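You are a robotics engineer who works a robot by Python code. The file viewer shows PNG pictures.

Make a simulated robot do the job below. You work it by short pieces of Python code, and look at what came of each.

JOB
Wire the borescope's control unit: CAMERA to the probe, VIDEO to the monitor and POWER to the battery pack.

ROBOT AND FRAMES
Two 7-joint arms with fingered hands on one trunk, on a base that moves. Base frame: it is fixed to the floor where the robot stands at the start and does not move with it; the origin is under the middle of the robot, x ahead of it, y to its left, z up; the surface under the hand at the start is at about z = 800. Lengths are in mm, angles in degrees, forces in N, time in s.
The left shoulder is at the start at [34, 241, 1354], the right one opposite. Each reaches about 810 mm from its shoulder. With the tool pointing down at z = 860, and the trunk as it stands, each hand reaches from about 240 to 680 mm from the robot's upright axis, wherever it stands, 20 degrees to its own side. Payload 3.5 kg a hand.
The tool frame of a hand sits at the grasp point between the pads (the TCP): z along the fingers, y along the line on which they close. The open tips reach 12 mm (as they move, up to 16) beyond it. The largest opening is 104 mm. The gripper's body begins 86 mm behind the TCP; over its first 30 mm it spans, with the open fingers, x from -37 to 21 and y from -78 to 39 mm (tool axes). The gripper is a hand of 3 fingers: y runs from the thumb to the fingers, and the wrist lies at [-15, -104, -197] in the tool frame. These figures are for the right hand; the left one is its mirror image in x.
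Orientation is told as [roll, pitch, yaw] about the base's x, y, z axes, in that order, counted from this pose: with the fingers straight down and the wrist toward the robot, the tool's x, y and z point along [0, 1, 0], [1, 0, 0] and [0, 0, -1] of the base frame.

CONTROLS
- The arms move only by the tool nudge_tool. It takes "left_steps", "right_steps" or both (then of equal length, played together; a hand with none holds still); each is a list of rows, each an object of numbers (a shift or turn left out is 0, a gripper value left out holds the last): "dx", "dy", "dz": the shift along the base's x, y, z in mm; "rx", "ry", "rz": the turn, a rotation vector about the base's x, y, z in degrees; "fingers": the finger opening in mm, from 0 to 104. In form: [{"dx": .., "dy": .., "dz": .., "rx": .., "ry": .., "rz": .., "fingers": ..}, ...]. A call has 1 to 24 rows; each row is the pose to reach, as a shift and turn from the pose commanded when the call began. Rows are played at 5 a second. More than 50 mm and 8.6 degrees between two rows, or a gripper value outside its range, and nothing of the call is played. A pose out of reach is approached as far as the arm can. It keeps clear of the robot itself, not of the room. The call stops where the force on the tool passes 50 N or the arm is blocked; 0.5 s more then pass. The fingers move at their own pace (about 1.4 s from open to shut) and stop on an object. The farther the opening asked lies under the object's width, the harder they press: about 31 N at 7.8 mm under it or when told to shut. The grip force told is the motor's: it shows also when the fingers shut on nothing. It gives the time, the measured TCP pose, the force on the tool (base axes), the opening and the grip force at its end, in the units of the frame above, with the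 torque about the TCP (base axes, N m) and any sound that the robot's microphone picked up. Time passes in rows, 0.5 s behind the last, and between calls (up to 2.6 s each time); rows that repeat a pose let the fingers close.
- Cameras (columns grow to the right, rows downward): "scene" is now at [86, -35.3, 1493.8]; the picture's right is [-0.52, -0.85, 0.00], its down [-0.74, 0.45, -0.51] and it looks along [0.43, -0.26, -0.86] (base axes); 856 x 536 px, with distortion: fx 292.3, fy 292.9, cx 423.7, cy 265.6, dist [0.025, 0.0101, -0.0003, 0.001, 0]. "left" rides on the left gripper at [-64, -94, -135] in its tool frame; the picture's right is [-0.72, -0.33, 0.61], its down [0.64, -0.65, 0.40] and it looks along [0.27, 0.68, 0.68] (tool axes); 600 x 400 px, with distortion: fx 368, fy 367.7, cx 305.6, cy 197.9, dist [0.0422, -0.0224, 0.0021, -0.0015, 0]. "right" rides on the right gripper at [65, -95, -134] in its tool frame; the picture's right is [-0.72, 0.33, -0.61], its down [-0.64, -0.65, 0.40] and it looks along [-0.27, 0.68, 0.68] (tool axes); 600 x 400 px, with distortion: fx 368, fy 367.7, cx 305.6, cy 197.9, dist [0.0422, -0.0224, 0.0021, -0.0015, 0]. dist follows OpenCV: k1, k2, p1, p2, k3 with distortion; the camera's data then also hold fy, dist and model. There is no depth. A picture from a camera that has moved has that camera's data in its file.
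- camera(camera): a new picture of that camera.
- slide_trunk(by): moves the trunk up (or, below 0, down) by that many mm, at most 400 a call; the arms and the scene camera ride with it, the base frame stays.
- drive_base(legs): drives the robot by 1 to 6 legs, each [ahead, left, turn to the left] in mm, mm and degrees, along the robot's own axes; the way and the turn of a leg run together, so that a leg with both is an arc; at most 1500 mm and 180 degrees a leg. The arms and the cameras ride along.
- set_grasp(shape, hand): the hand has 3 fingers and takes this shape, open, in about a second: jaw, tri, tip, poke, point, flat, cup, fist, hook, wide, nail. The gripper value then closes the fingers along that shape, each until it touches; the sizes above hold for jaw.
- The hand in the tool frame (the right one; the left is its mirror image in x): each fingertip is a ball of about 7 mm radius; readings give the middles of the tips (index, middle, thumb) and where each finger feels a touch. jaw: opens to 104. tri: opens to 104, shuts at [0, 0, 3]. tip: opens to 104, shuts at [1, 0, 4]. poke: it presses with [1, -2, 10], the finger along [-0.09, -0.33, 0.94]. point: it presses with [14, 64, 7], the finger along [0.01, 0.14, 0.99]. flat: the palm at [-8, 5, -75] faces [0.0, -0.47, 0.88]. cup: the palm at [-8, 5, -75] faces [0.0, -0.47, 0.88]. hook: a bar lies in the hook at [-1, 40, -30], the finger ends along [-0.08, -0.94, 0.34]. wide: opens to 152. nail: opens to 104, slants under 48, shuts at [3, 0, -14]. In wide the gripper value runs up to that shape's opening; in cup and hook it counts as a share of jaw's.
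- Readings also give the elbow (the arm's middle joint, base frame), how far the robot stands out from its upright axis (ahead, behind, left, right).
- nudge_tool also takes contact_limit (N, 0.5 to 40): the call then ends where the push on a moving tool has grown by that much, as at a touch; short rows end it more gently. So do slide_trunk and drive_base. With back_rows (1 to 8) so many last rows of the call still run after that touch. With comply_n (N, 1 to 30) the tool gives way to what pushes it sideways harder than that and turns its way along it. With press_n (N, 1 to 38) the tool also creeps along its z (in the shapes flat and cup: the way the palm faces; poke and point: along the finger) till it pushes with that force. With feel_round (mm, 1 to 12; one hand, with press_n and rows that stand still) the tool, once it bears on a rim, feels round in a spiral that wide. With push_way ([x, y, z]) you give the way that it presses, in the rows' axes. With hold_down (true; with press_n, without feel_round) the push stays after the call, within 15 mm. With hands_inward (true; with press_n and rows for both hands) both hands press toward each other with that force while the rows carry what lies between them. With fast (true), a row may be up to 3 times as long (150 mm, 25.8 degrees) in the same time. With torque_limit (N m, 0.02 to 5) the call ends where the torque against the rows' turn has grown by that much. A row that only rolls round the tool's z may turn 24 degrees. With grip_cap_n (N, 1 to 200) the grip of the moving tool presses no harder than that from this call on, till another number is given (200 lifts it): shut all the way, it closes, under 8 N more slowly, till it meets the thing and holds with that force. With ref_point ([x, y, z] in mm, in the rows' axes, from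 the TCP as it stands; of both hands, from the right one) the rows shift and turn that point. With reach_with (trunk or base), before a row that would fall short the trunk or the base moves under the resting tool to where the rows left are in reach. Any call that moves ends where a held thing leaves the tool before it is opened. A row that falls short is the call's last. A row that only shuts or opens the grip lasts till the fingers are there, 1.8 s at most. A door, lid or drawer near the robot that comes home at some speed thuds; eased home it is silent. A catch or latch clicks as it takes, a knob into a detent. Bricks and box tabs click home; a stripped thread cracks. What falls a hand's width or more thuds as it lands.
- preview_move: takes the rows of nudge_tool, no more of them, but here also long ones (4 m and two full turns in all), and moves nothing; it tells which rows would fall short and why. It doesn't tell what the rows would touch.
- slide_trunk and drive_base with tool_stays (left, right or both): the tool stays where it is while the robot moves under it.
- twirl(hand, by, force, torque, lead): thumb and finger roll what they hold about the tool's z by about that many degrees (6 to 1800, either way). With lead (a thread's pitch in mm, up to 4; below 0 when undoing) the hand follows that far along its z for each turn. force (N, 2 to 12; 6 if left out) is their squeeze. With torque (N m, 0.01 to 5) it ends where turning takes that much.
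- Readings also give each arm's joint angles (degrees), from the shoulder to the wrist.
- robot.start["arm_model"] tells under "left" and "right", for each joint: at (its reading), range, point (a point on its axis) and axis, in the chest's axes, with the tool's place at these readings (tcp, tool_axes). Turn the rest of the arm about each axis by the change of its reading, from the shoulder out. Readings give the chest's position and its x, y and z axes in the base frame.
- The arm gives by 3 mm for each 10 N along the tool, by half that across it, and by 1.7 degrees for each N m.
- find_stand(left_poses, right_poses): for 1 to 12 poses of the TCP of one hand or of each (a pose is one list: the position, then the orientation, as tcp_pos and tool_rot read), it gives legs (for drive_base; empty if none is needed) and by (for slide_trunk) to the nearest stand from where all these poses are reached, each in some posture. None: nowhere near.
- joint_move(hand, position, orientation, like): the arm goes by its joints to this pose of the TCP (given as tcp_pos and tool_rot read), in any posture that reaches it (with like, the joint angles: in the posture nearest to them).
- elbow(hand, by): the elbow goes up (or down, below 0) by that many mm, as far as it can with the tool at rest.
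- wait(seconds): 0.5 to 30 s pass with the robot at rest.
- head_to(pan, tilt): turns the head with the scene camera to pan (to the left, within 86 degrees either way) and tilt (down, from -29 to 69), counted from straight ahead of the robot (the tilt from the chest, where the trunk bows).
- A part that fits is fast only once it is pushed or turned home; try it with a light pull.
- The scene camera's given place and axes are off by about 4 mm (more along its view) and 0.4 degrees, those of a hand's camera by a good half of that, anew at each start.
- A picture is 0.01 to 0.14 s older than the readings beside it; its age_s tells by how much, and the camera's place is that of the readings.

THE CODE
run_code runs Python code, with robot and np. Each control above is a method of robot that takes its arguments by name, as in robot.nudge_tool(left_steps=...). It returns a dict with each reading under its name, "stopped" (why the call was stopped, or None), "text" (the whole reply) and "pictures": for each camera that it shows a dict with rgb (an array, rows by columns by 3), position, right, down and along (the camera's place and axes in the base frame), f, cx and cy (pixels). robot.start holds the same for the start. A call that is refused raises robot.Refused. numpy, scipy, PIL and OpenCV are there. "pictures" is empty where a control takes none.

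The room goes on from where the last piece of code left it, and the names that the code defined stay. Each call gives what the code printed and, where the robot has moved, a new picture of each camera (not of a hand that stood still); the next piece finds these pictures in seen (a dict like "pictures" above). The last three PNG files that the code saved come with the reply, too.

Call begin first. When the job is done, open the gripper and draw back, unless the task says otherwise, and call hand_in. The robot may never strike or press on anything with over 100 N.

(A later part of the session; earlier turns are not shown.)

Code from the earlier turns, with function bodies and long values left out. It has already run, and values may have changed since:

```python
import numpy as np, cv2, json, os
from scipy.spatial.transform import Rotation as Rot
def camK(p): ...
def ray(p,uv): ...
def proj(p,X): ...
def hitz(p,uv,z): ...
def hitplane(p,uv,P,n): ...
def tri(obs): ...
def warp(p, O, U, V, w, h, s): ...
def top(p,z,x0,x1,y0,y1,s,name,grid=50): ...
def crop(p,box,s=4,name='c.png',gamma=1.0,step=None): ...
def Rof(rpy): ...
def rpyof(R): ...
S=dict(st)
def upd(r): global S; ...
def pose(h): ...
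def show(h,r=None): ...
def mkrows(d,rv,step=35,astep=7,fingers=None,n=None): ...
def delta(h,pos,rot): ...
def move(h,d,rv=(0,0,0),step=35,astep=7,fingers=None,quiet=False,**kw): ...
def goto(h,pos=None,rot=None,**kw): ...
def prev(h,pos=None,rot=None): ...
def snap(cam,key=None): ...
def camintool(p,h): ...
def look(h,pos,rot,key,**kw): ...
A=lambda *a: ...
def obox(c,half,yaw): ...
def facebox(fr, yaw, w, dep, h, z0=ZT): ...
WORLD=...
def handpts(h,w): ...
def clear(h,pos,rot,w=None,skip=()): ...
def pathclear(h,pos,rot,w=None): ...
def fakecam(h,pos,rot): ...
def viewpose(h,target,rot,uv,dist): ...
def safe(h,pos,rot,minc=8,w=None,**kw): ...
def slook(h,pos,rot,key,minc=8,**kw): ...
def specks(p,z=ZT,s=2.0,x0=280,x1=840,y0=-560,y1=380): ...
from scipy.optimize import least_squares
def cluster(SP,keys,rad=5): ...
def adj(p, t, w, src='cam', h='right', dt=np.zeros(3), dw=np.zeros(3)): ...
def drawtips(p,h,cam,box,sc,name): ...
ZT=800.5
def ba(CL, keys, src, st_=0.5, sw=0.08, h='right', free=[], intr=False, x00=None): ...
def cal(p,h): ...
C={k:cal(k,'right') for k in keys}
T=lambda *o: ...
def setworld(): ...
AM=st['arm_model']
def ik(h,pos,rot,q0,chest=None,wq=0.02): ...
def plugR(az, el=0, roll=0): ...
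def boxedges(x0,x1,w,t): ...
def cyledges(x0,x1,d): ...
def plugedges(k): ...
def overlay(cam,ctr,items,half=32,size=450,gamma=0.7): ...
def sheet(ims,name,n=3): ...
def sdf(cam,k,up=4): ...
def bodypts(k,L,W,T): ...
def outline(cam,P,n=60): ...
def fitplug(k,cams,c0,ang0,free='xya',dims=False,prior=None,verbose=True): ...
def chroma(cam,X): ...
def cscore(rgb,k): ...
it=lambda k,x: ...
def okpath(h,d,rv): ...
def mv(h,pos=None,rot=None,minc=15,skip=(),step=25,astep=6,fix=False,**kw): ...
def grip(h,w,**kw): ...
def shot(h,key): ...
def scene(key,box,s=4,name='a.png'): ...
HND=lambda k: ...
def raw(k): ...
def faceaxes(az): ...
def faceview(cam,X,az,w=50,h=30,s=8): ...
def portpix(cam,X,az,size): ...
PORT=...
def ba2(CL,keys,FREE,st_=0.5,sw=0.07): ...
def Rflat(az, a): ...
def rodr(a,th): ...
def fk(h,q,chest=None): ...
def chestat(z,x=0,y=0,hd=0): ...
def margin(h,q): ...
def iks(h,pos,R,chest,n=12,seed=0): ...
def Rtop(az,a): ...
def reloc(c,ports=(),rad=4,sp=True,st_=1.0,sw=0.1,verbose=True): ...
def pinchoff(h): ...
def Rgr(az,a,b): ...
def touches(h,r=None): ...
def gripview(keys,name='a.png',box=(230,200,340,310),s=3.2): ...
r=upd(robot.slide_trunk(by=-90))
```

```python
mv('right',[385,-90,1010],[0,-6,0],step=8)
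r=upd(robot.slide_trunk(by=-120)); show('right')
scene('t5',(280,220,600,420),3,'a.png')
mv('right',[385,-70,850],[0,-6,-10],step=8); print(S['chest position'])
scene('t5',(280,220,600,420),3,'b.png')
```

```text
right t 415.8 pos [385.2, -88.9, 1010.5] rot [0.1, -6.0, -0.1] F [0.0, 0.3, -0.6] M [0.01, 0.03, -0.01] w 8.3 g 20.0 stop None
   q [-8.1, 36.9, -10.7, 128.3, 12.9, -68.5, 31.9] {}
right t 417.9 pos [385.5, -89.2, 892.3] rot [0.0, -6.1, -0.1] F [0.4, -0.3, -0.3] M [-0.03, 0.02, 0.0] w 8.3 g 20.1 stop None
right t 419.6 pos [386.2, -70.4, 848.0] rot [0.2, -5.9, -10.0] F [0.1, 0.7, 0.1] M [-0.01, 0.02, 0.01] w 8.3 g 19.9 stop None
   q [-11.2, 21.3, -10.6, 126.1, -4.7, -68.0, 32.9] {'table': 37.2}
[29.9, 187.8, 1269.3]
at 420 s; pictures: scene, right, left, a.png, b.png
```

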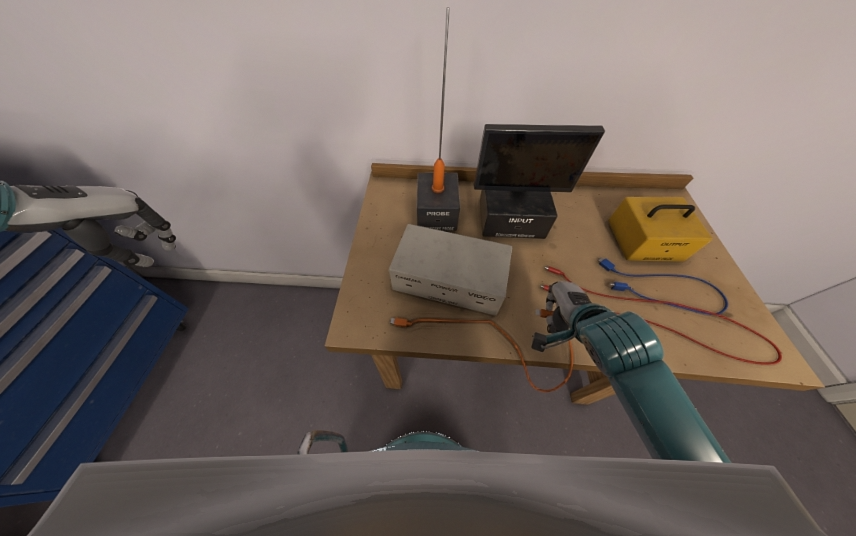

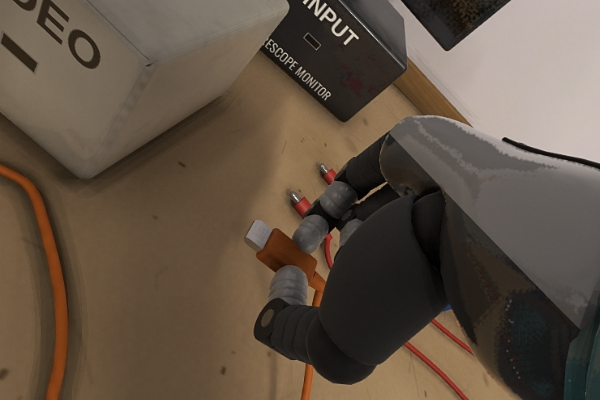

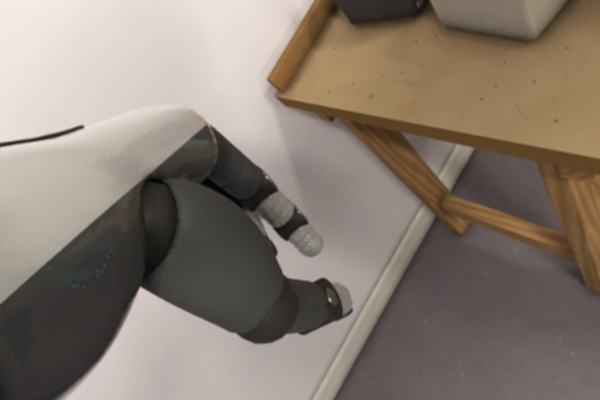

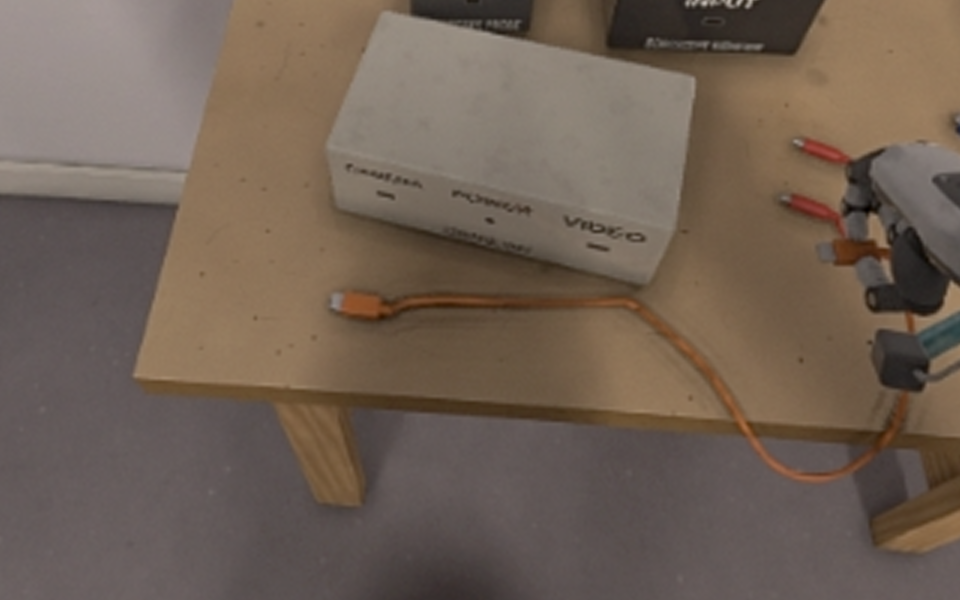

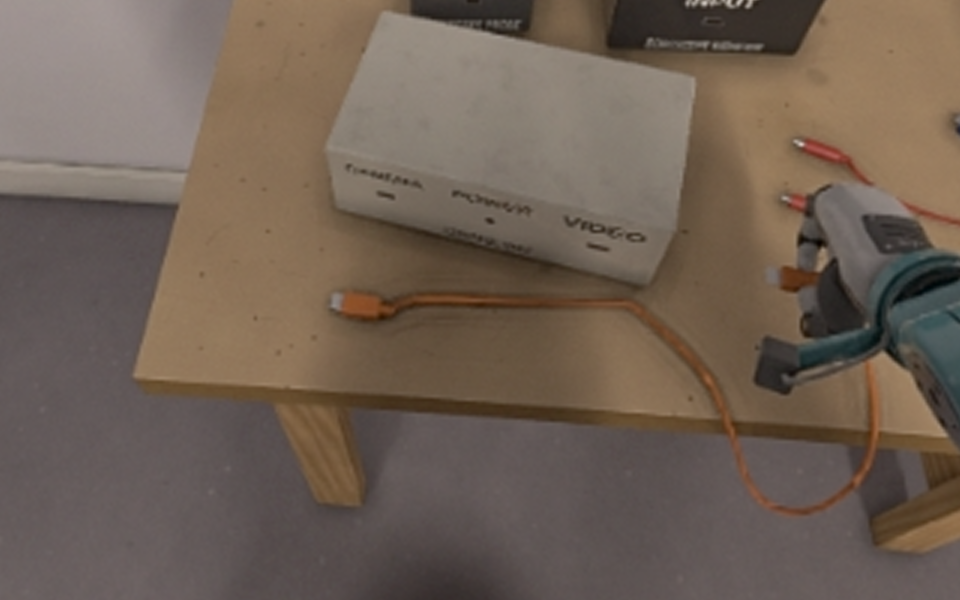

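```python
mv('right',[455,-65,830],[0,-6,-30],step=8,minc=10)
scene('t5',(280,220,600,420),3,'a.png')
r=move('right',[0,0,-40],step=3,contact_limit=2.5); print(touches('right'))
grip('right',28); move('right',[0,0,50],step=10)
c=shot('right','r25')
```

```text
right t 422.0 pos [454.0, -63.6, 829.6] rot [-0.2, -5.9, -30.1] F [-1.2, -1.1, 0.2] M [-0.01, 0.05, 0.0] w 8.3 g 19.5 stop None
   q [5.1, 12.5, -17.6, 109.1, -20.6, -77.5, 50.5] {'table': 17.2, 'cu': 39.5}
right t 425.3 pos [454.4, -62.7, 795.9] rot [-0.2, -5.9, -30.1] F [0.1, -0.3, 1.5] M [-0.02, 0.02, 0.0] w 8.5 g 20.5 stop stopped in row 14 (right hand): the force on the tool changed by as much as was asked; the commanded pose now lies on the row's line, as far along as the tool got
[array([460.1, -64.8, 806.3]), None, array([446.6, -56.4, 803.8])]
right t 427.1 pos [454.6, -63.4, 795.9] rot [-0.2, -5.9, -30.1] F [-0.1, 0.3, 0.3] M [-0.03, -0.03, 0.04] w 31.9 g 0.0 stop None
   tips [[1.9, 22.6, -12.4], [-8.2, -4.5, -47.3], [1.1, -25.9, -16.3]] None
right t 428.5 pos [453.2, -65.2, 846.0] rot [-0.1, -6.0, -30.1] F [0.1, -0.1, -0.2] M [0.02, 0.01, -0.02] w 28.2 g 0.1 stop None
at 429 s; pictures: scene, right, a.png
```

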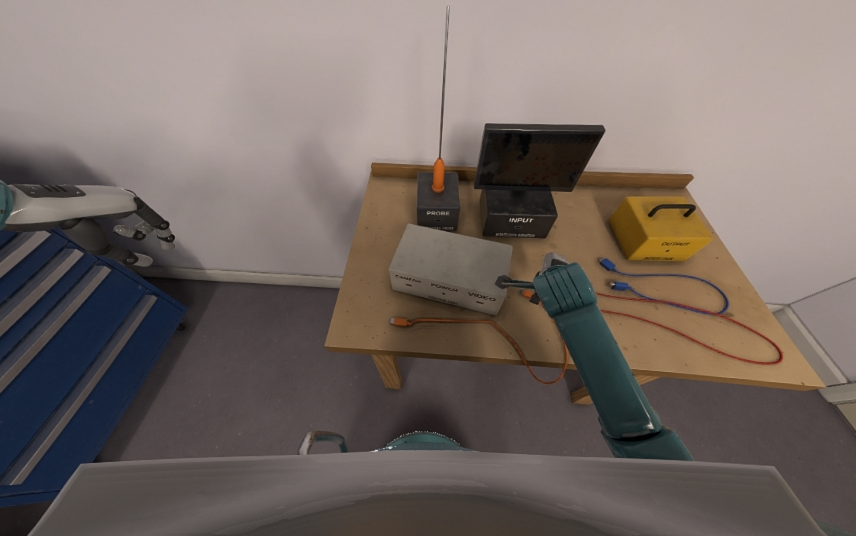

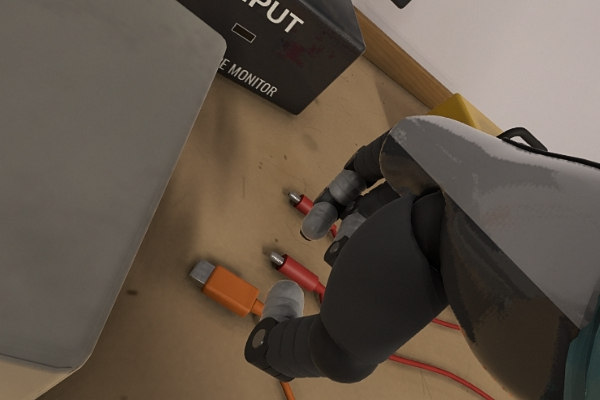

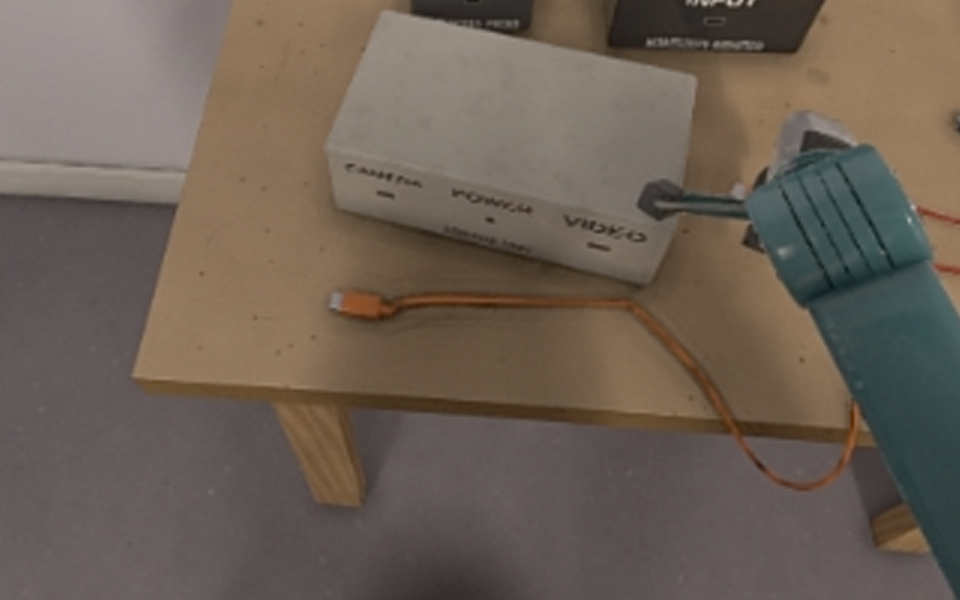

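```python
def handpts(h,w):
    sh=S[h+'_shape']; P=[]
    def seg(a,b,r0,r1,n=5):
        for f in np.linspace(0,1,n): P.append((np.array(a,float)*(1-f)+np.array(b,float)*f,r0+(r1-r0)*f))
    if sh=='nail':
        seg((3,7+w/2,-14),(5,20+w/2,-30),7.5,9); seg((5,20+w/2,-30),(8,30+w*.3,-52),9,10); seg((8,30+w*.3,-52),(13,26,-95),10,13)
        seg((-9,-4,-50),(-10,14,-38),8,9); seg((-10,14,-38),(-12,30,-55),9,10); seg((-12,30,-55),(-15,26,-95),10,13)
        seg((2,-8-w/2,-14),(2,-29-w/2,-20),7.5,10); seg((2,-29-w/2,-20),(1,-38-w*.3,-55),10,15); seg((1,-38-w*.3,-55),(0,-34,-100),15,24)
    else:
        for x in(6,-11):
            seg((x,7+w/2,4),(x*1.3,22+w*.4,-45),8,12); seg((x*1.3,22+w*.4,-45),(x*1.4,26,-95),12,15)
        seg((0,-8-w/2,3),(0,-28-w*.3,-45),8,16); seg((0,-28-w*.3,-45),(-3,-32,-100),17,26)
    seg((-8,5,-105),(-15,-104,-197),32,53,6)
    P.append((A(65,-97,-140),25)); P.append((A(40,-100,-160),15))
    X=np.array([p for p,r in P]); r=np.array([r for p,r in P],float)
    if h=='left': X[:,0]*=-1
    return X,r
def hh(pl=None,pr=None):
    o=[]
    for h,pp in(('left',pl),('right',pr)):
        p,R=pp or pose(h); R=np.array(R,float); R=Rof(R) if R.ndim==1 else R
        X,r=handpts(h,S[h+'_width']); o.append((X@R.T+np.array(p,float),r))
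    return round(float((np.linalg.norm(o[0][0][:,None]-o[1][0][None],axis=2)-o[0][1][:,None]-o[1][1][None]).min()),1)
mv('right',[370,-40,930],[0,-6,10])
mv('right',[355,110,850],[0,-8,50])
c=shot('right','r26'); c=reloc(c,['CAMERA'])
top(c,ZT+5,330,470,150,310,5,'a.png',grid=20)
xO2=fitplug('O',[c],A(388,240,805),[88,0,0])
sheet([overlay(c,xO2[:3],it('O',xO2),half=35,size=600)],'b.png',1)
upd(robot.set_grasp(shape='nail',hand='left')); grip('left',27)
```

```text
right t 430.9 pos [370.3, -37.2, 932.3] rot [0.0, -6.2, 10.0] F [-0.2, -0.4, 0.3] M [-0.01, -0.01, 0.03] w 28.2 g 0.1 stop None
   q [-5.3, 35.2, -11.6, 140.5, 16.4, -76.9, 25.6] {}
right t 432.8 pos [356.1, 109.7, 847.1] rot [-0.2, -7.7, 50.1] F [0.4, 0.0, -0.2] M [0.0, -0.02, -0.01] w 28.2 g 0.1 stop None
   q [7.5, 31.8, -38.2, 120.9, 29.1, -56.3, -3.3] {'cu': 27.0}
reloc n 8 shift [-0.57 -0.46  0.16] turn [ 0.02 -0.01 -0.01] rms px 0.08
O c [385.71 237.97 805.  ] az,el,roll [80.05  0.    0.  ] dims [28. 16.  9.] med|r| 0.61
left t 436.4 pos [399.0, 599.2, 1043.4] rot [0.0, -0.4, -29.8] F [0.6, 0.2, -0.9] M [0.0, 0.04, 0.03] w 27.3 g 0.0 stop None
   tips [[-2.1, 19.9, -15.0], [9.7, -4.0, -47.3], [-1.9, -21.3, -15.3]] None
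at 436 s; pictures: scene, right, left, a.png, b.png
```

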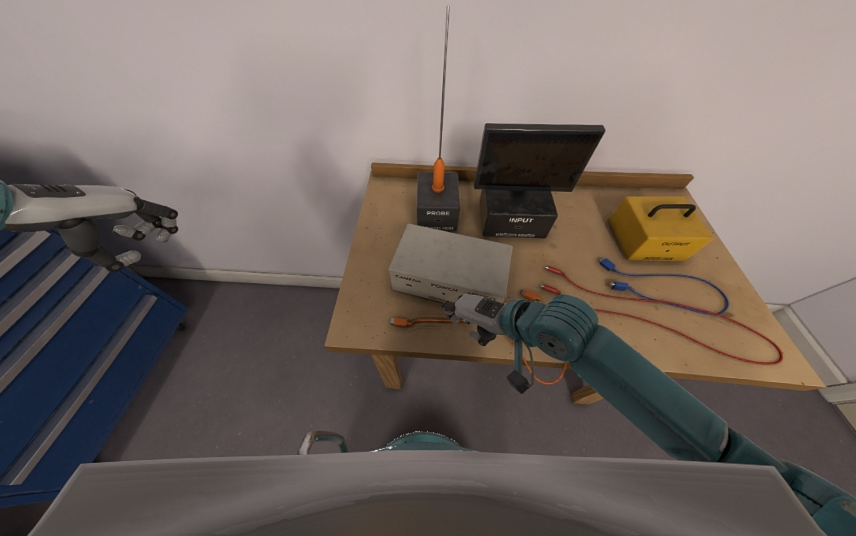

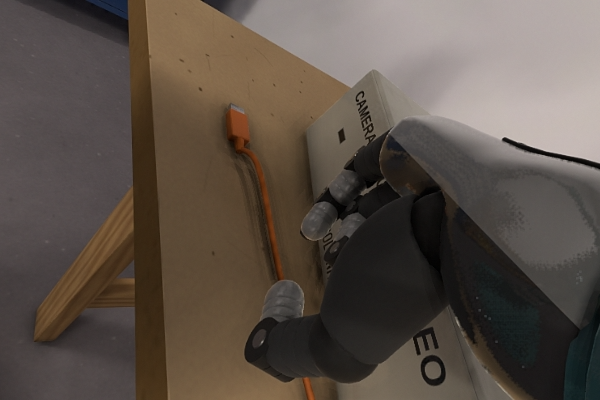

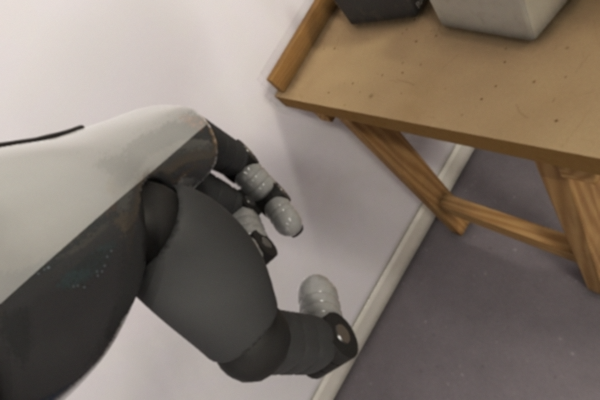

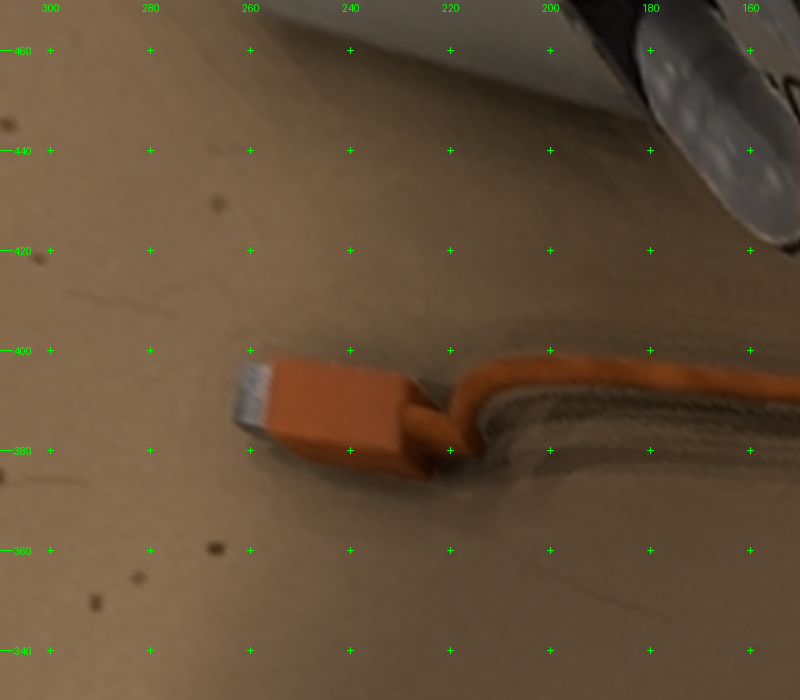

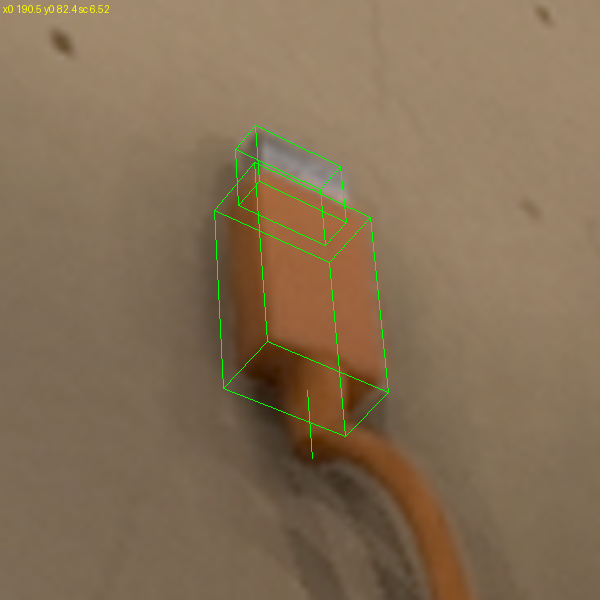

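```python
def pickpose(h,x,a=12,b=6,back=3,flip=False):
    R=Rgr(x[3],a,b) if not flip else Rgr(x[3]+180,-a,b)
    g=x[:3]-back*plugR(*x[3:6])[:,0]; g[2]=807.5
    return g-R@pinchoff(h),R
tgt,R=pickpose('left',xO2); print(tgt,rpyof(R),clear('left',tgt,R),hh((tgt,R)))
mv('right',[345,70,855],[0,-8,50])
print(hh((tgt,R)))
mv('left',[385,330,900],R)
mv('left',tgt+A(0,0,22),R,skip=('table',),fix=True)
cl=shot('left','l8'); cr=shot('right','r27'); cr=reloc(cr,['CAMERA']); cl=reloc(cl)
x=fitplug('O',[cr,C['r26']],xO2[:3],xO2[3:6]); x=fitplug('O',[cl],xO2[:3],xO2[3:6])
def tipsE(h):
    p,R=pose(h); E=[]
    for f in (S[h+'_fingertips'][0],S[h+'_fingertips'][2]):
        for e in np.eye(3): E.append((np.array(f)-3*e,np.array(f)+3*e))
    return [(E,p,R)]
sheet([overlay(q,xO2[:3]+A(0,0,12),it('O',xO2)+tipsE('left'),half=50,size=600) for q in(cr,cl)],'a.png',2)
```

```text
[388.32 239.61 793.25] [ 12.06  -5.87 -11.2 ] {'table': -3.8, 'cu': 25.6, 'mon': 272.9, 'screen': 314.1, 'probe': 226.7, 'rod': 264.4, 'bat': 534.0} 46.5
right t 437.4 pos [345.9, 70.5, 855.3] rot [0.0, -8.5, 49.9] F [0.1, -0.4, -0.8] M [-0.02, -0.02, 0.0] w 28.2 g 0.1 stop None
   q [3.6, 40.1, -34.3, 124.7, 34.8, -51.7, -4.3] {}
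83.2
left t 440.5 pos [385.2, 329.8, 900.8] rot [12.0, -6.1, -11.3] F [0.1, 0.9, -0.2] M [0.05, 0.0, 0.01] w 27.3 g 0.0 stop None
   q [24.1, 34.3, -57.9, 131.0, -5.7, -91.2, 48.4] {}
left t 442.8 pos [388.9, 239.1, 814.8] rot [12.0, -5.8, -11.3] F [0.6, 0.3, -0.3] M [0.02, -0.01, 0.0] w 27.3 g 0.0 stop None
   q [22.9, 17.4, -66.9, 107.3, -18.1, -83.3, 54.2] {'cu': 25.6}
reloc n 3 shift [-0.28  0.02 -0.25] turn [-0.01 -0.    0.02] rms px 0.14
reloc n 2 shift [-0.26 -0.18  0.34] turn [-0.   -0.    0.01] rms px 0.04
O c [386.09 237.84 805.  ] az,el,roll [78.78  0.    0.  ] dims [28. 16.  9.] med|r| 0.71
O c [385.21 230.18 805.  ] az,el,roll [86.76  0.    0.  ] dims [28. 16.  9.] med|r| 1.15
at 444 s; pictures: scene, right, left, a.png
```

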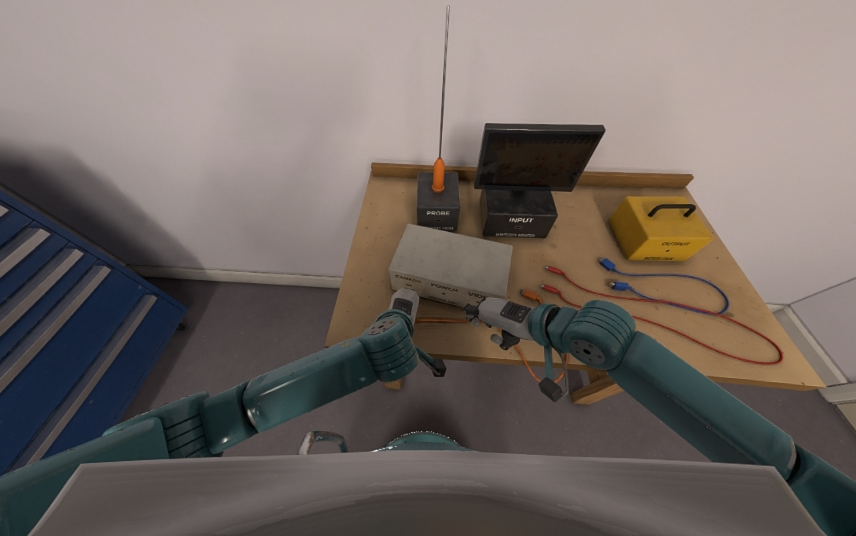

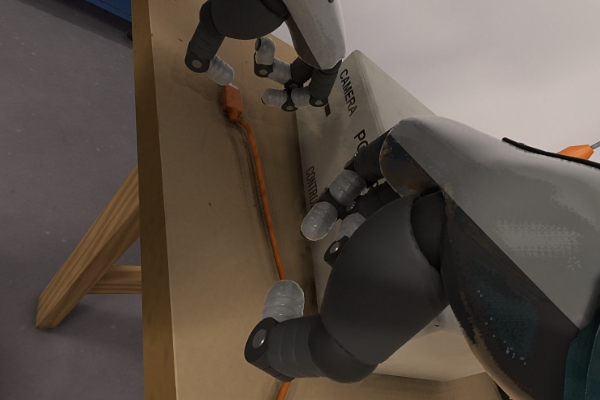

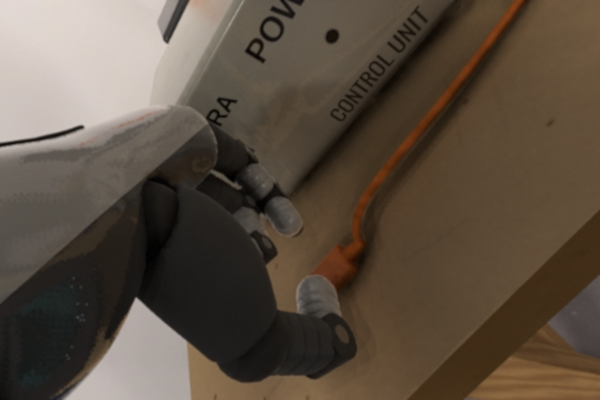

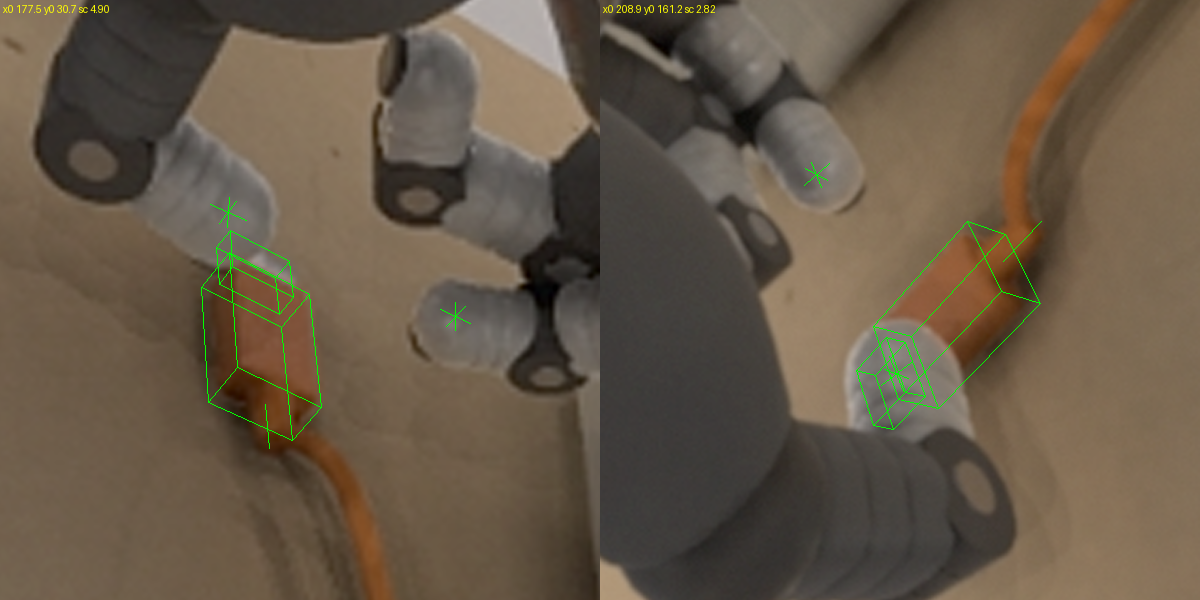

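```python
def nailpick(h,cap=20,lift=15):
    r=move(h,[0,0,-27],step=2.5,contact_limit=3); print(r.get(h+'_touch'),touches(h))
    grip(h,0,grip_cap_n=5,press_n=3); print(touches(h))
    grip(h,0,grip_cap_n=cap); print(touches(h))
    move(h,[0,0,lift],step=6); r=upd(robot.wait(seconds=2)); print(r[h+'_fingertips'],r.get(h+'_touch'))
nailpick('left')
cl=shot('left','t1'); cr=shot('right','t2')
sheet([overlay(q,pose('left')[0]+A(0,0,12),[],half=45,size=600) for q in(cr,cl)],'a.png',2)
```

```text
left t 446.4 pos [387.0, 238.6, 795.6] rot [12.0, -5.8, -11.3] F [-0.2, -0.7, 0.8] M [-0.01, 0.02, -0.02] w 27.3 g 0.0 stop stopped in row 10 (left hand): the force on the tool changed by as much as was asked; the commanded pose now lies on the row's line, as far along as the tool got
[None, None, [-6.9, -25.8, -7.9]] [None, None, array([359.6, 235.5, 799.3])]
left t 448.6 pos [385.5, 240.1, 795.2] rot [12.0, -5.8, -11.3] F [-1.3, -1.1, 3.7] M [0.02, 0.03, -0.01] w 10.9 g 4.9 stop None
   tips [[-3.2, 12.4, -12.3], [9.4, -2.4, -55.7], [-2.1, -14.0, -14.0]] [[-1.8, 7.6, -12.7], None, [-2.3, -9.2, -11.8]]
[array([390.9, 234.5, 808. ]), None, array([374.5, 237.5, 805.3])]
left t 449.3 pos [385.5, 240.4, 795.3] rot [12.0, -5.8, -11.3] F [-0.6, -0.7, 1.9] M [-0.01, 0.05, 0.0] w 10.6 g 20.2 stop None
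   tips [[-4.6, 12.7, -13.4], [8.9, -3.3, -58.2], [-3.6, -13.7, -14.9]] [[-0.7, 7.0, -9.7], None, [-0.2, -8.9, -9.6]]
[array([390.9, 236.6, 805.3]), None, array([375.5, 240.2, 803.7])]
left t 450.3 pos [386.4, 240.7, 809.0] rot [12.0, -5.8, -11.3] F [-0.3, -0.2, -0.4] M [-0.01, 0.02, 0.03] w 10.2 g 20.3 stop None
[[-4.6, 12.7, -13.4], [8.1, -1.8, -58.4], [-3.6, -13.7, -14.9]] [[-1.0, 8.1, -9.3], None, [-0.7, -8.6, -10.9]]
at 453 s; pictures: scene, left, a.png
```

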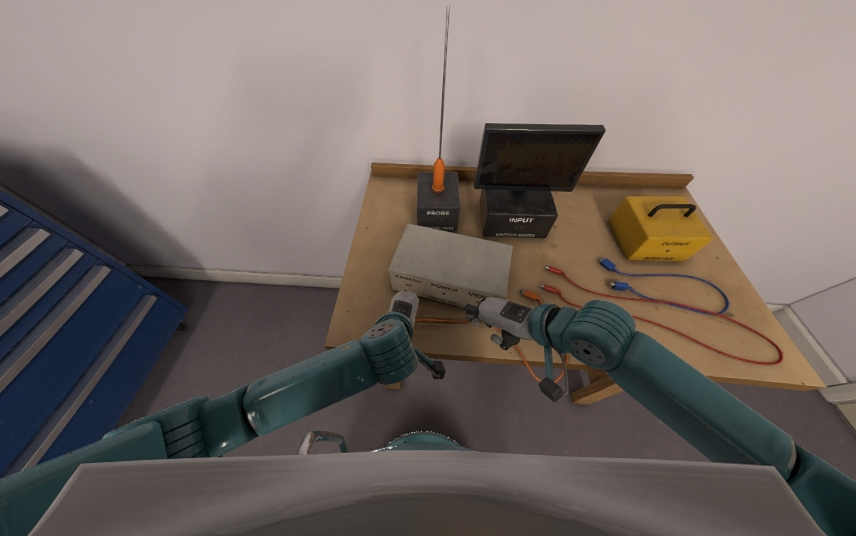

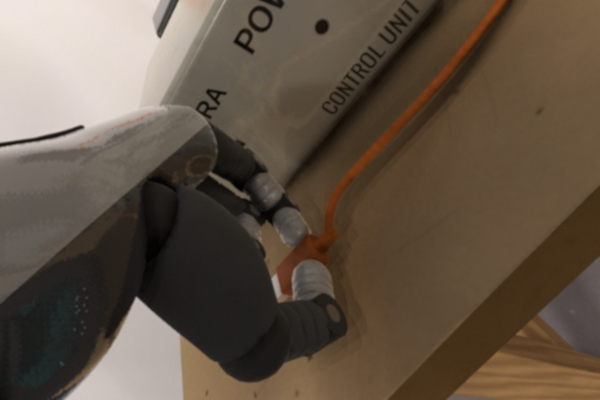

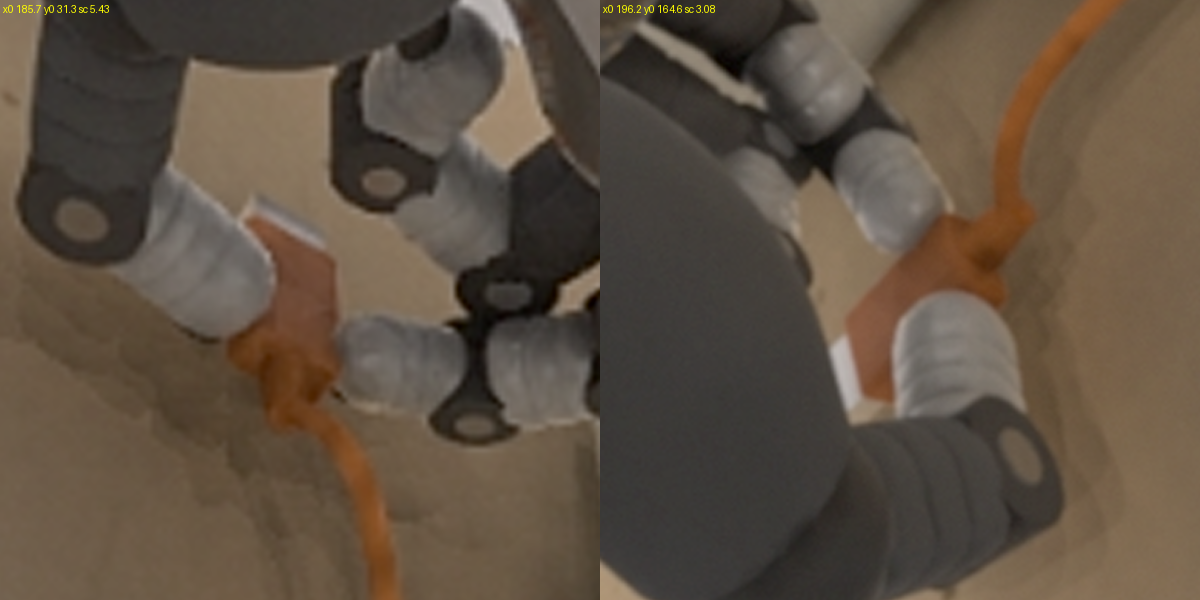

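```python
def ik1(h,pos,R,q0=None,chest=None):
    lo,hi=np.array(AM[h]['range']).T.copy(); lo[3]=25; mid=(lo+hi)/2
    q0=np.clip(np.array(S[h+'_joint angles'] if q0 is None else q0,float),lo+2,hi-2)
    R=np.array(R,float); R=Rof(R) if R.ndim==1 else R
    def res(q):
        p,Rq,_=fk(h,q,chest); return np.r_[p-pos,3*np.degrees(cv2.Rodrigues(Rq@R.T)[0].ravel()),0.3*((q-mid)/(hi-mid))**3,0.002*(q-q0)]
    o=least_squares(res,q0,bounds=(lo+1,hi-1),max_nfev=40); return o.x,np.linalg.norm(o.fun[:6])
def losclear(cpos,T,other=None):
    # least distance of the sight line from the boxes (last 12 mm left out)
    L=np.linalg.norm(T-cpos); X=cpos+np.linspace(0,1-25/L,25)[:,None]*(T-cpos); m=1e9
    for k,(c,hf,Rb) in WORLD.items():
        q=np.abs((X-c)@Rb)-hf; m=min(m,(np.linalg.norm(np.maximum(q,0),axis=1)+np.minimum(q.max(1),0)).min())
    return m
def observer(h,T,azr,elr,dr=(110,220),others=None,n=2500,minc=18,minh=25,seed=0,ntop=3,wrot=0.25):
    rs=np.random.RandomState(seed); T=np.array(T,float); cand=[]; c0=fakecam(h,[0,0,0],np.eye(3)); Rn=pose(h)[1]
    for i in range(n):
        az,el,dist=rs.uniform(*azr),rs.uniform(*elr),rs.uniform(*dr)
        uv=(rs.uniform(90,215),rs.uniform(80,310)) if rs.rand()<0.7 else (rs.uniform(200,420),rs.uniform(55,70))
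        if h=='left': uv=(611-uv[0],uv[1])
        o,v=ray(c0,uv); w=A(np.cos(np.radians(el))*np.cos(np.radians(az)),np.cos(np.radians(el))*np.sin(np.radians(az)),np.sin(np.radians(el)))
        R=Rot.align_vectors([w,Rn@A(0,0,1)],[v,A(0,0,1)],weights=[1e4,1])[0].as_matrix()
        R=rodr(w,np.radians(rs.uniform(-50,50)))@R
        pos=T-w*dist-R@o
        if min(clear(h,pos,R).values())<minc or losclear(T-w*dist,T)<3: continue
        if min((hh(op,(pos,R)) if h=='right' else hh((pos,R),op)) for op in (others or [None]))<minh: continue
        cand.append((dist+wrot*np.degrees(Rot.from_matrix(R@Rn.T).magnitude()),pos,R,az,el,dist,uv))
    cand.sort(key=lambda c:c[0]); out=[]
    for c in cand[:60]:
        q,e=ik1(h,c[1],c[2]); pts=fk(h,q)[2]
        if e<1 and margin(h,q)>10 and (pts[3][2]>900 or pts[3][0]<200) and pts[5][0]-S['robot x, y, heading'][0]>200:
            print('tcp',c[1].round(),'rpy',rpyof(c[2]).round(),'az/el/d',round(c[3]),round(c[4]),round(c[5]),'uv',np.round(c[6]),'q',q.round()); out.append((c[1],c[2]))
            if len(out)>=ntop: break
    return out
def inhand(h,x):
    p,R=pose(h); return R.T@(x[:3]-p),R.T@plugR(*x[3:6])
def plugnow(h,G,pp=None):
    p,R=pp or pose(h); Rp=R@G[1]; e=Rot.from_matrix(Rp).as_euler('ZYX',degrees=True); return np.r_[p+R@G[0],e[0],-e[1],e[2]]
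def toolfor(G,c,az,el=0,roll=0):
    R=plugR(az,el,roll)@G[1].T; return np.array(c,float)-R@G[0],R
Rg=pose('left')[1]; G=(Rg.T@(A(385.9,238.5,805)-A(385.5,240.4,795.3)),Rg.T@plugR(79.5)); print(G[0])
t,R=toolfor(G,[385,232,860],-15.5)
mv('left',pose('left')[0]+A(0,0,35),None)
mv('left',t,R,step=10,astep=5)
print(plugnow('left',G))
ob=observer('right',plugnow('left',G)[:3]+A(15,-4,0),(55,75),(-30,-10))
```

```text
[ 0.24  1.74 -9.73]
left t 454.0 pos [387.7, 240.5, 844.2] rot [12.0, -5.8, -11.3] F [-0.2, 0.2, -0.1] M [-0.02, -0.01, 0.01] w 10.2 g 19.9 stop None
   q [23.3, 17.2, -64.9, 112.5, -16.9, -88.0, 50.7] {'table': 13.0, 'cu': 32.7}
left t 458.6 pos [385.5, 232.3, 851.5] rot [12.1, -5.9, -106.0] F [-0.4, 0.4, -0.9] M [0.0, 0.02, 0.03] w 9.5 g 20.2 stop None
   q [65.3, 36.9, -95.8, 98.7, 93.3, -33.8, -62.3] {'cu': 31.9}
[383.56 232.08 861.2  -15.19   0.1   -0.1 ]
tcp [451. 192. 932.] rpy [-25. -35.  88.] az/el/d 68 -28 200 uv [100. 218.] q [ 24.  28. -42. 102.  83. -33. -72.]
tcp [470. 180. 929.] rpy [-35. -24.  92.] az/el/d 72 -28 200 uv [117. 125.] q [ 26.  28. -45. 105.  61. -34. -62.]
tcp [440. 201. 940.] rpy [-14. -43.  82.] az/el/d 65 -29 202 uv [ 93. 293.] q [ 23.  27. -40. 100.  95. -33. -75.]
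at 459 s; pictures: scene, left
```

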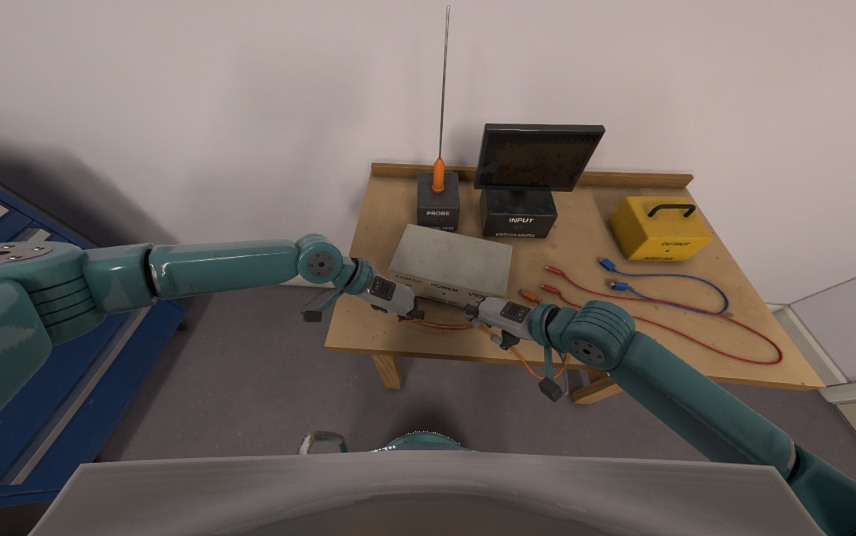

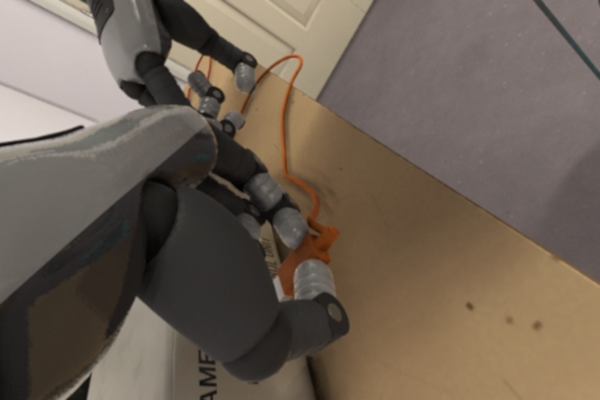

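```python
P,az,_=PORT['CAMERA']; n=faceaxes(az)[0]
ins=toolfor(G,P-14*n,az); print(clear('left',*ins))
ob=observer('right',P-15*n,(35,55),(-32,-15),dr=(150,260),others=[pose('left'),ins],n=4000,minh=20)
```

```text
{'table': 39.7, 'cu': -0.0, 'mon': 248.0, 'screen': 284.3, 'probe': 194.8, 'rod': 228.1, 'bat': 524.9}
tcp [472. 158. 929.] rpy [-29. -29.  64.] az/el/d 43 -31 218 uv [ 92. 189.] q [ 15.  24. -40. 114.  16. -34. -16.]
tcp [467. 152. 928.] rpy [-31. -31.  63.] az/el/d 42 -28 218 uv [ 92. 179.] q [ 11.  24. -39. 115.   8. -30. -12.]
tcp [492. 135. 920.] rpy [-35. -19.  68.] az/el/d 53 -31 218 uv [117.  91.] q [ 17.  23. -37. 112.  19. -41. -28.]
at 459 s; pictures: none, as the robot has not moved
```

```python
def mvh(h,pos,rot,minh=18,**kw):
    p,R=pose(h); d,rv=delta(h,pos,rot)
    m=min(hh(**{'pl' if h=='left' else 'pr':(p+d*f,Rot.from_rotvec(rv*f,degrees=True).as_matrix()@R)}) for f in np.linspace(0,1,15))
    if m<minh and m<hh()-1: raise RuntimeError('hands too near %s'%m)
    return mv(h,pos,rot,**kw)
c1=shot('right','r28')
mvh('right',[350,70,950],[-10,-20,55])
mvh('right',[465,150,950],[-29,-29,64])
mvh('right',[470,156,933],[-29,-29,64])
c2=shot('right','r29'); c2=reloc(c2,['CAMERA']); c1=reloc(c1,['CAMERA'])
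x=plugnow('left',G)
sheet([overlay(q,x[:3],it('O',x),half=35,size=600) for q in(c1,c2)],'a.png',2)
```

```text
right t 460.3 pos [350.3, 71.0, 950.4] rot [-10.0, -20.1, 55.1] F [0.6, -0.6, -0.2] M [-0.01, 0.0, 0.0] w 28.2 g 0.1 stop None
   q [0.0, 46.3, -27.7, 140.3, 31.1, -48.1, -2.7] {}
right t 462.2 pos [464.4, 150.0, 948.9] rot [-29.0, -29.1, 64.1] F [-0.3, 0.9, 1.3] M [-0.04, -0.03, 0.0] w 28.2 g 0.0 stop None
   q [14.7, 26.3, -38.9, 118.8, 15.6, -37.1, -14.1] {}
right t 462.7 pos [471.9, 152.3, 933.7] rot [-29.1, -29.0, 64.2] F [-0.1, 0.2, -0.4] M [0.01, 0.0, 0.01] w 28.2 g 0.1 stop None
   q [14.8, 25.1, -39.7, 115.0, 15.0, -34.1, -14.8] {'cu': 26.1}
reloc n 2 shift [0.02 0.5  0.29] turn [ 0.02 -0.02 -0.01] rms px 0.11
reloc n 8 shift [-0.15  0.16 -0.37] turn [ 0.01 -0.    0.05] rms px 0.14
at 463 s; pictures: scene, right, a.png
```

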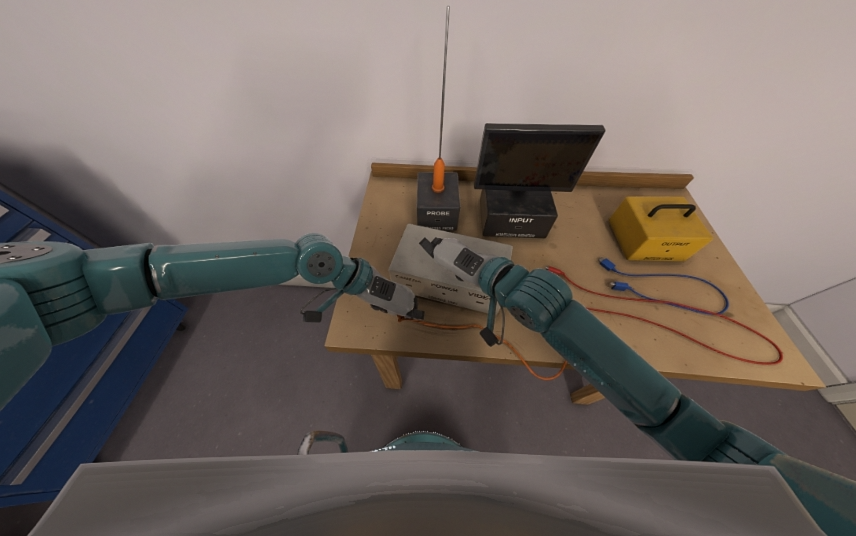

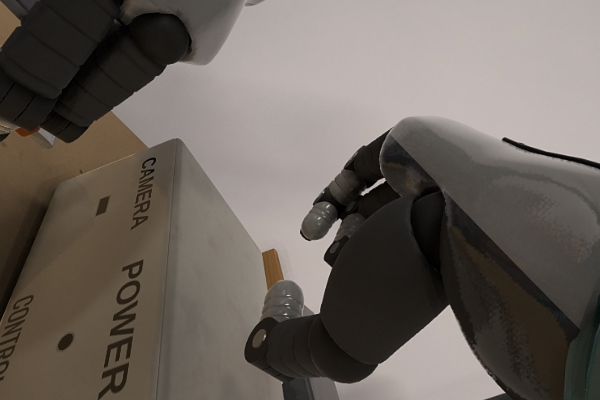

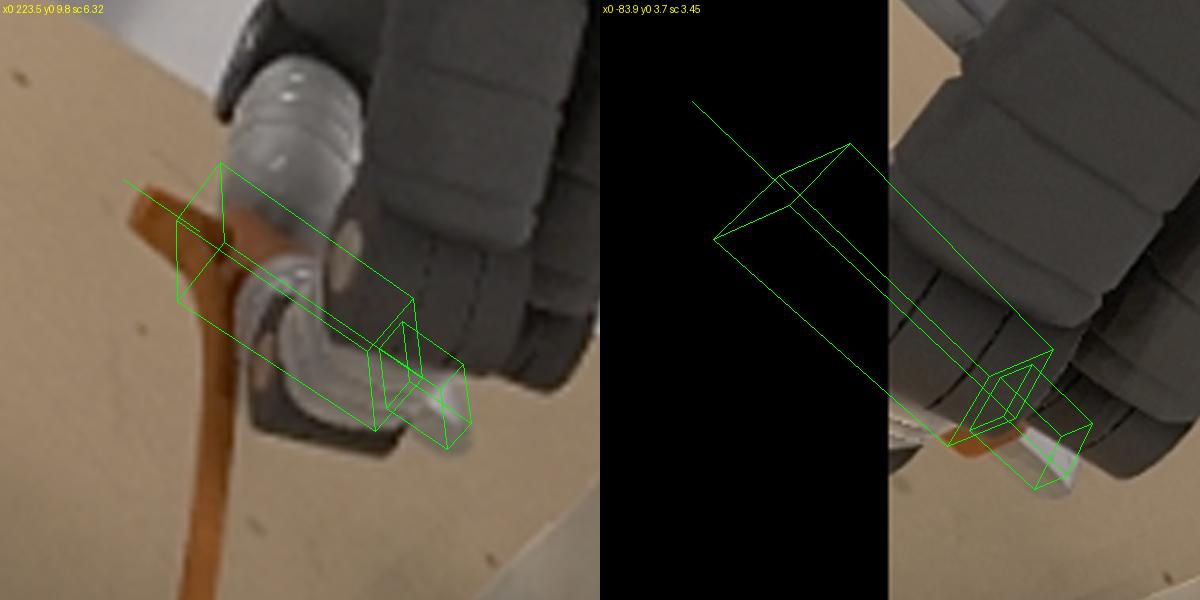

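```python
ob=observer('right',P-25*n,(45,68),(-9,-1),dr=(140,260),others=[pose('left'),ins],n=8000,minh=20,ntop=5,wrot=0.1)
```

```text
tcp [429. 150. 937.] rpy [-74. -31.  94.] az/el/d 47 -5 215 uv [ 98. 131.] q [ -2.  24. -37. 108.  -3.  10. -38.]
tcp [458. 154. 943.] rpy [-77. -22. 109.] az/el/d 65 -8 215 uv [117.  91.] q [ 19.  37. -53. 102.  -0.  14. -31.]
tcp [443. 141. 936.] rpy [-72. -25.  91.] az/el/d 51 -8 218 uv [124.  89.] q [ -1.  25. -36. 111. -23.   1. -20.]
tcp [435. 141. 940.] rpy [-73. -31.  93.] az/el/d 50 -7 220 uv [ 95. 108.] q [ -2.  26. -36. 109.   0.   8. -39.]
tcp [440. 144. 937.] rpy [-77. -26. 103.] az/el/d 57 -5 222 uv [115. 110.] q [  7.  33. -44. 105.  -0.  14. -36.]
at 463 s; pictures: none, as the robot has not moved
```

```python
mvh('right',[443,143,945],[-74,-26,98],step=12,astep=4)
print(fakecam('right',*pose('right'))['position'],S['right_elbow'])
t,R=toolfor(G,P-(23.5+20)*n,az)
mvh('left',t,R,minc=8,step=8,fix=True)
c2=shot('right','r30'); c2=reloc(c2,['CAMERA'])
x=plugnow('left',G); print(x)
def portE(nm):
    Pp,azp,(w,h)=PORT[nm]; E=cyledges(0,0,w) if w==h else boxedges(0,0,w,h); return [(E,Pp,plugR(azp))]
sheet([overlay(c2,x[:3]+15*n,it('O',x)+portE('CAMERA'),half=40,size=700),overlay(c2,x[:3]+15*n,[],half=40,size=700)],'a.png',2)
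```

```text
right t 465.8 pos [441.4, 144.8, 945.0] rot [-73.8, -25.9, 97.5] F [-0.5, 0.5, 0.2] M [0.01, 0.0, -0.02] w 28.2 g 0.0 stop None
   q [3.9, 30.6, -40.6, 109.9, -6.0, 6.0, -31.8] {'cu': 25.7}
[305.57  51.75 880.98] [67.5, -189.5, 995.6]
left t 468.2 pos [418.6, 233.5, 835.0] rot [12.0, -5.3, -106.4] F [0.0, -0.2, 0.1] M [0.02, 0.0, -0.01] w 9.5 g 20.5 stop None
   q [63.4, 33.3, -92.3, 88.5, 100.2, -37.7, -72.8] {'table': 39.7, 'cu': 29.4}
reloc n 1 shift [ 0.67 -0.65 -0.19] turn [-0.01  0.   -0.03] rms px 0.05
[416.55 233.19 844.69 -15.5    0.01   0.5 ]
at 469 s; pictures: scene, right, left, a.png
```

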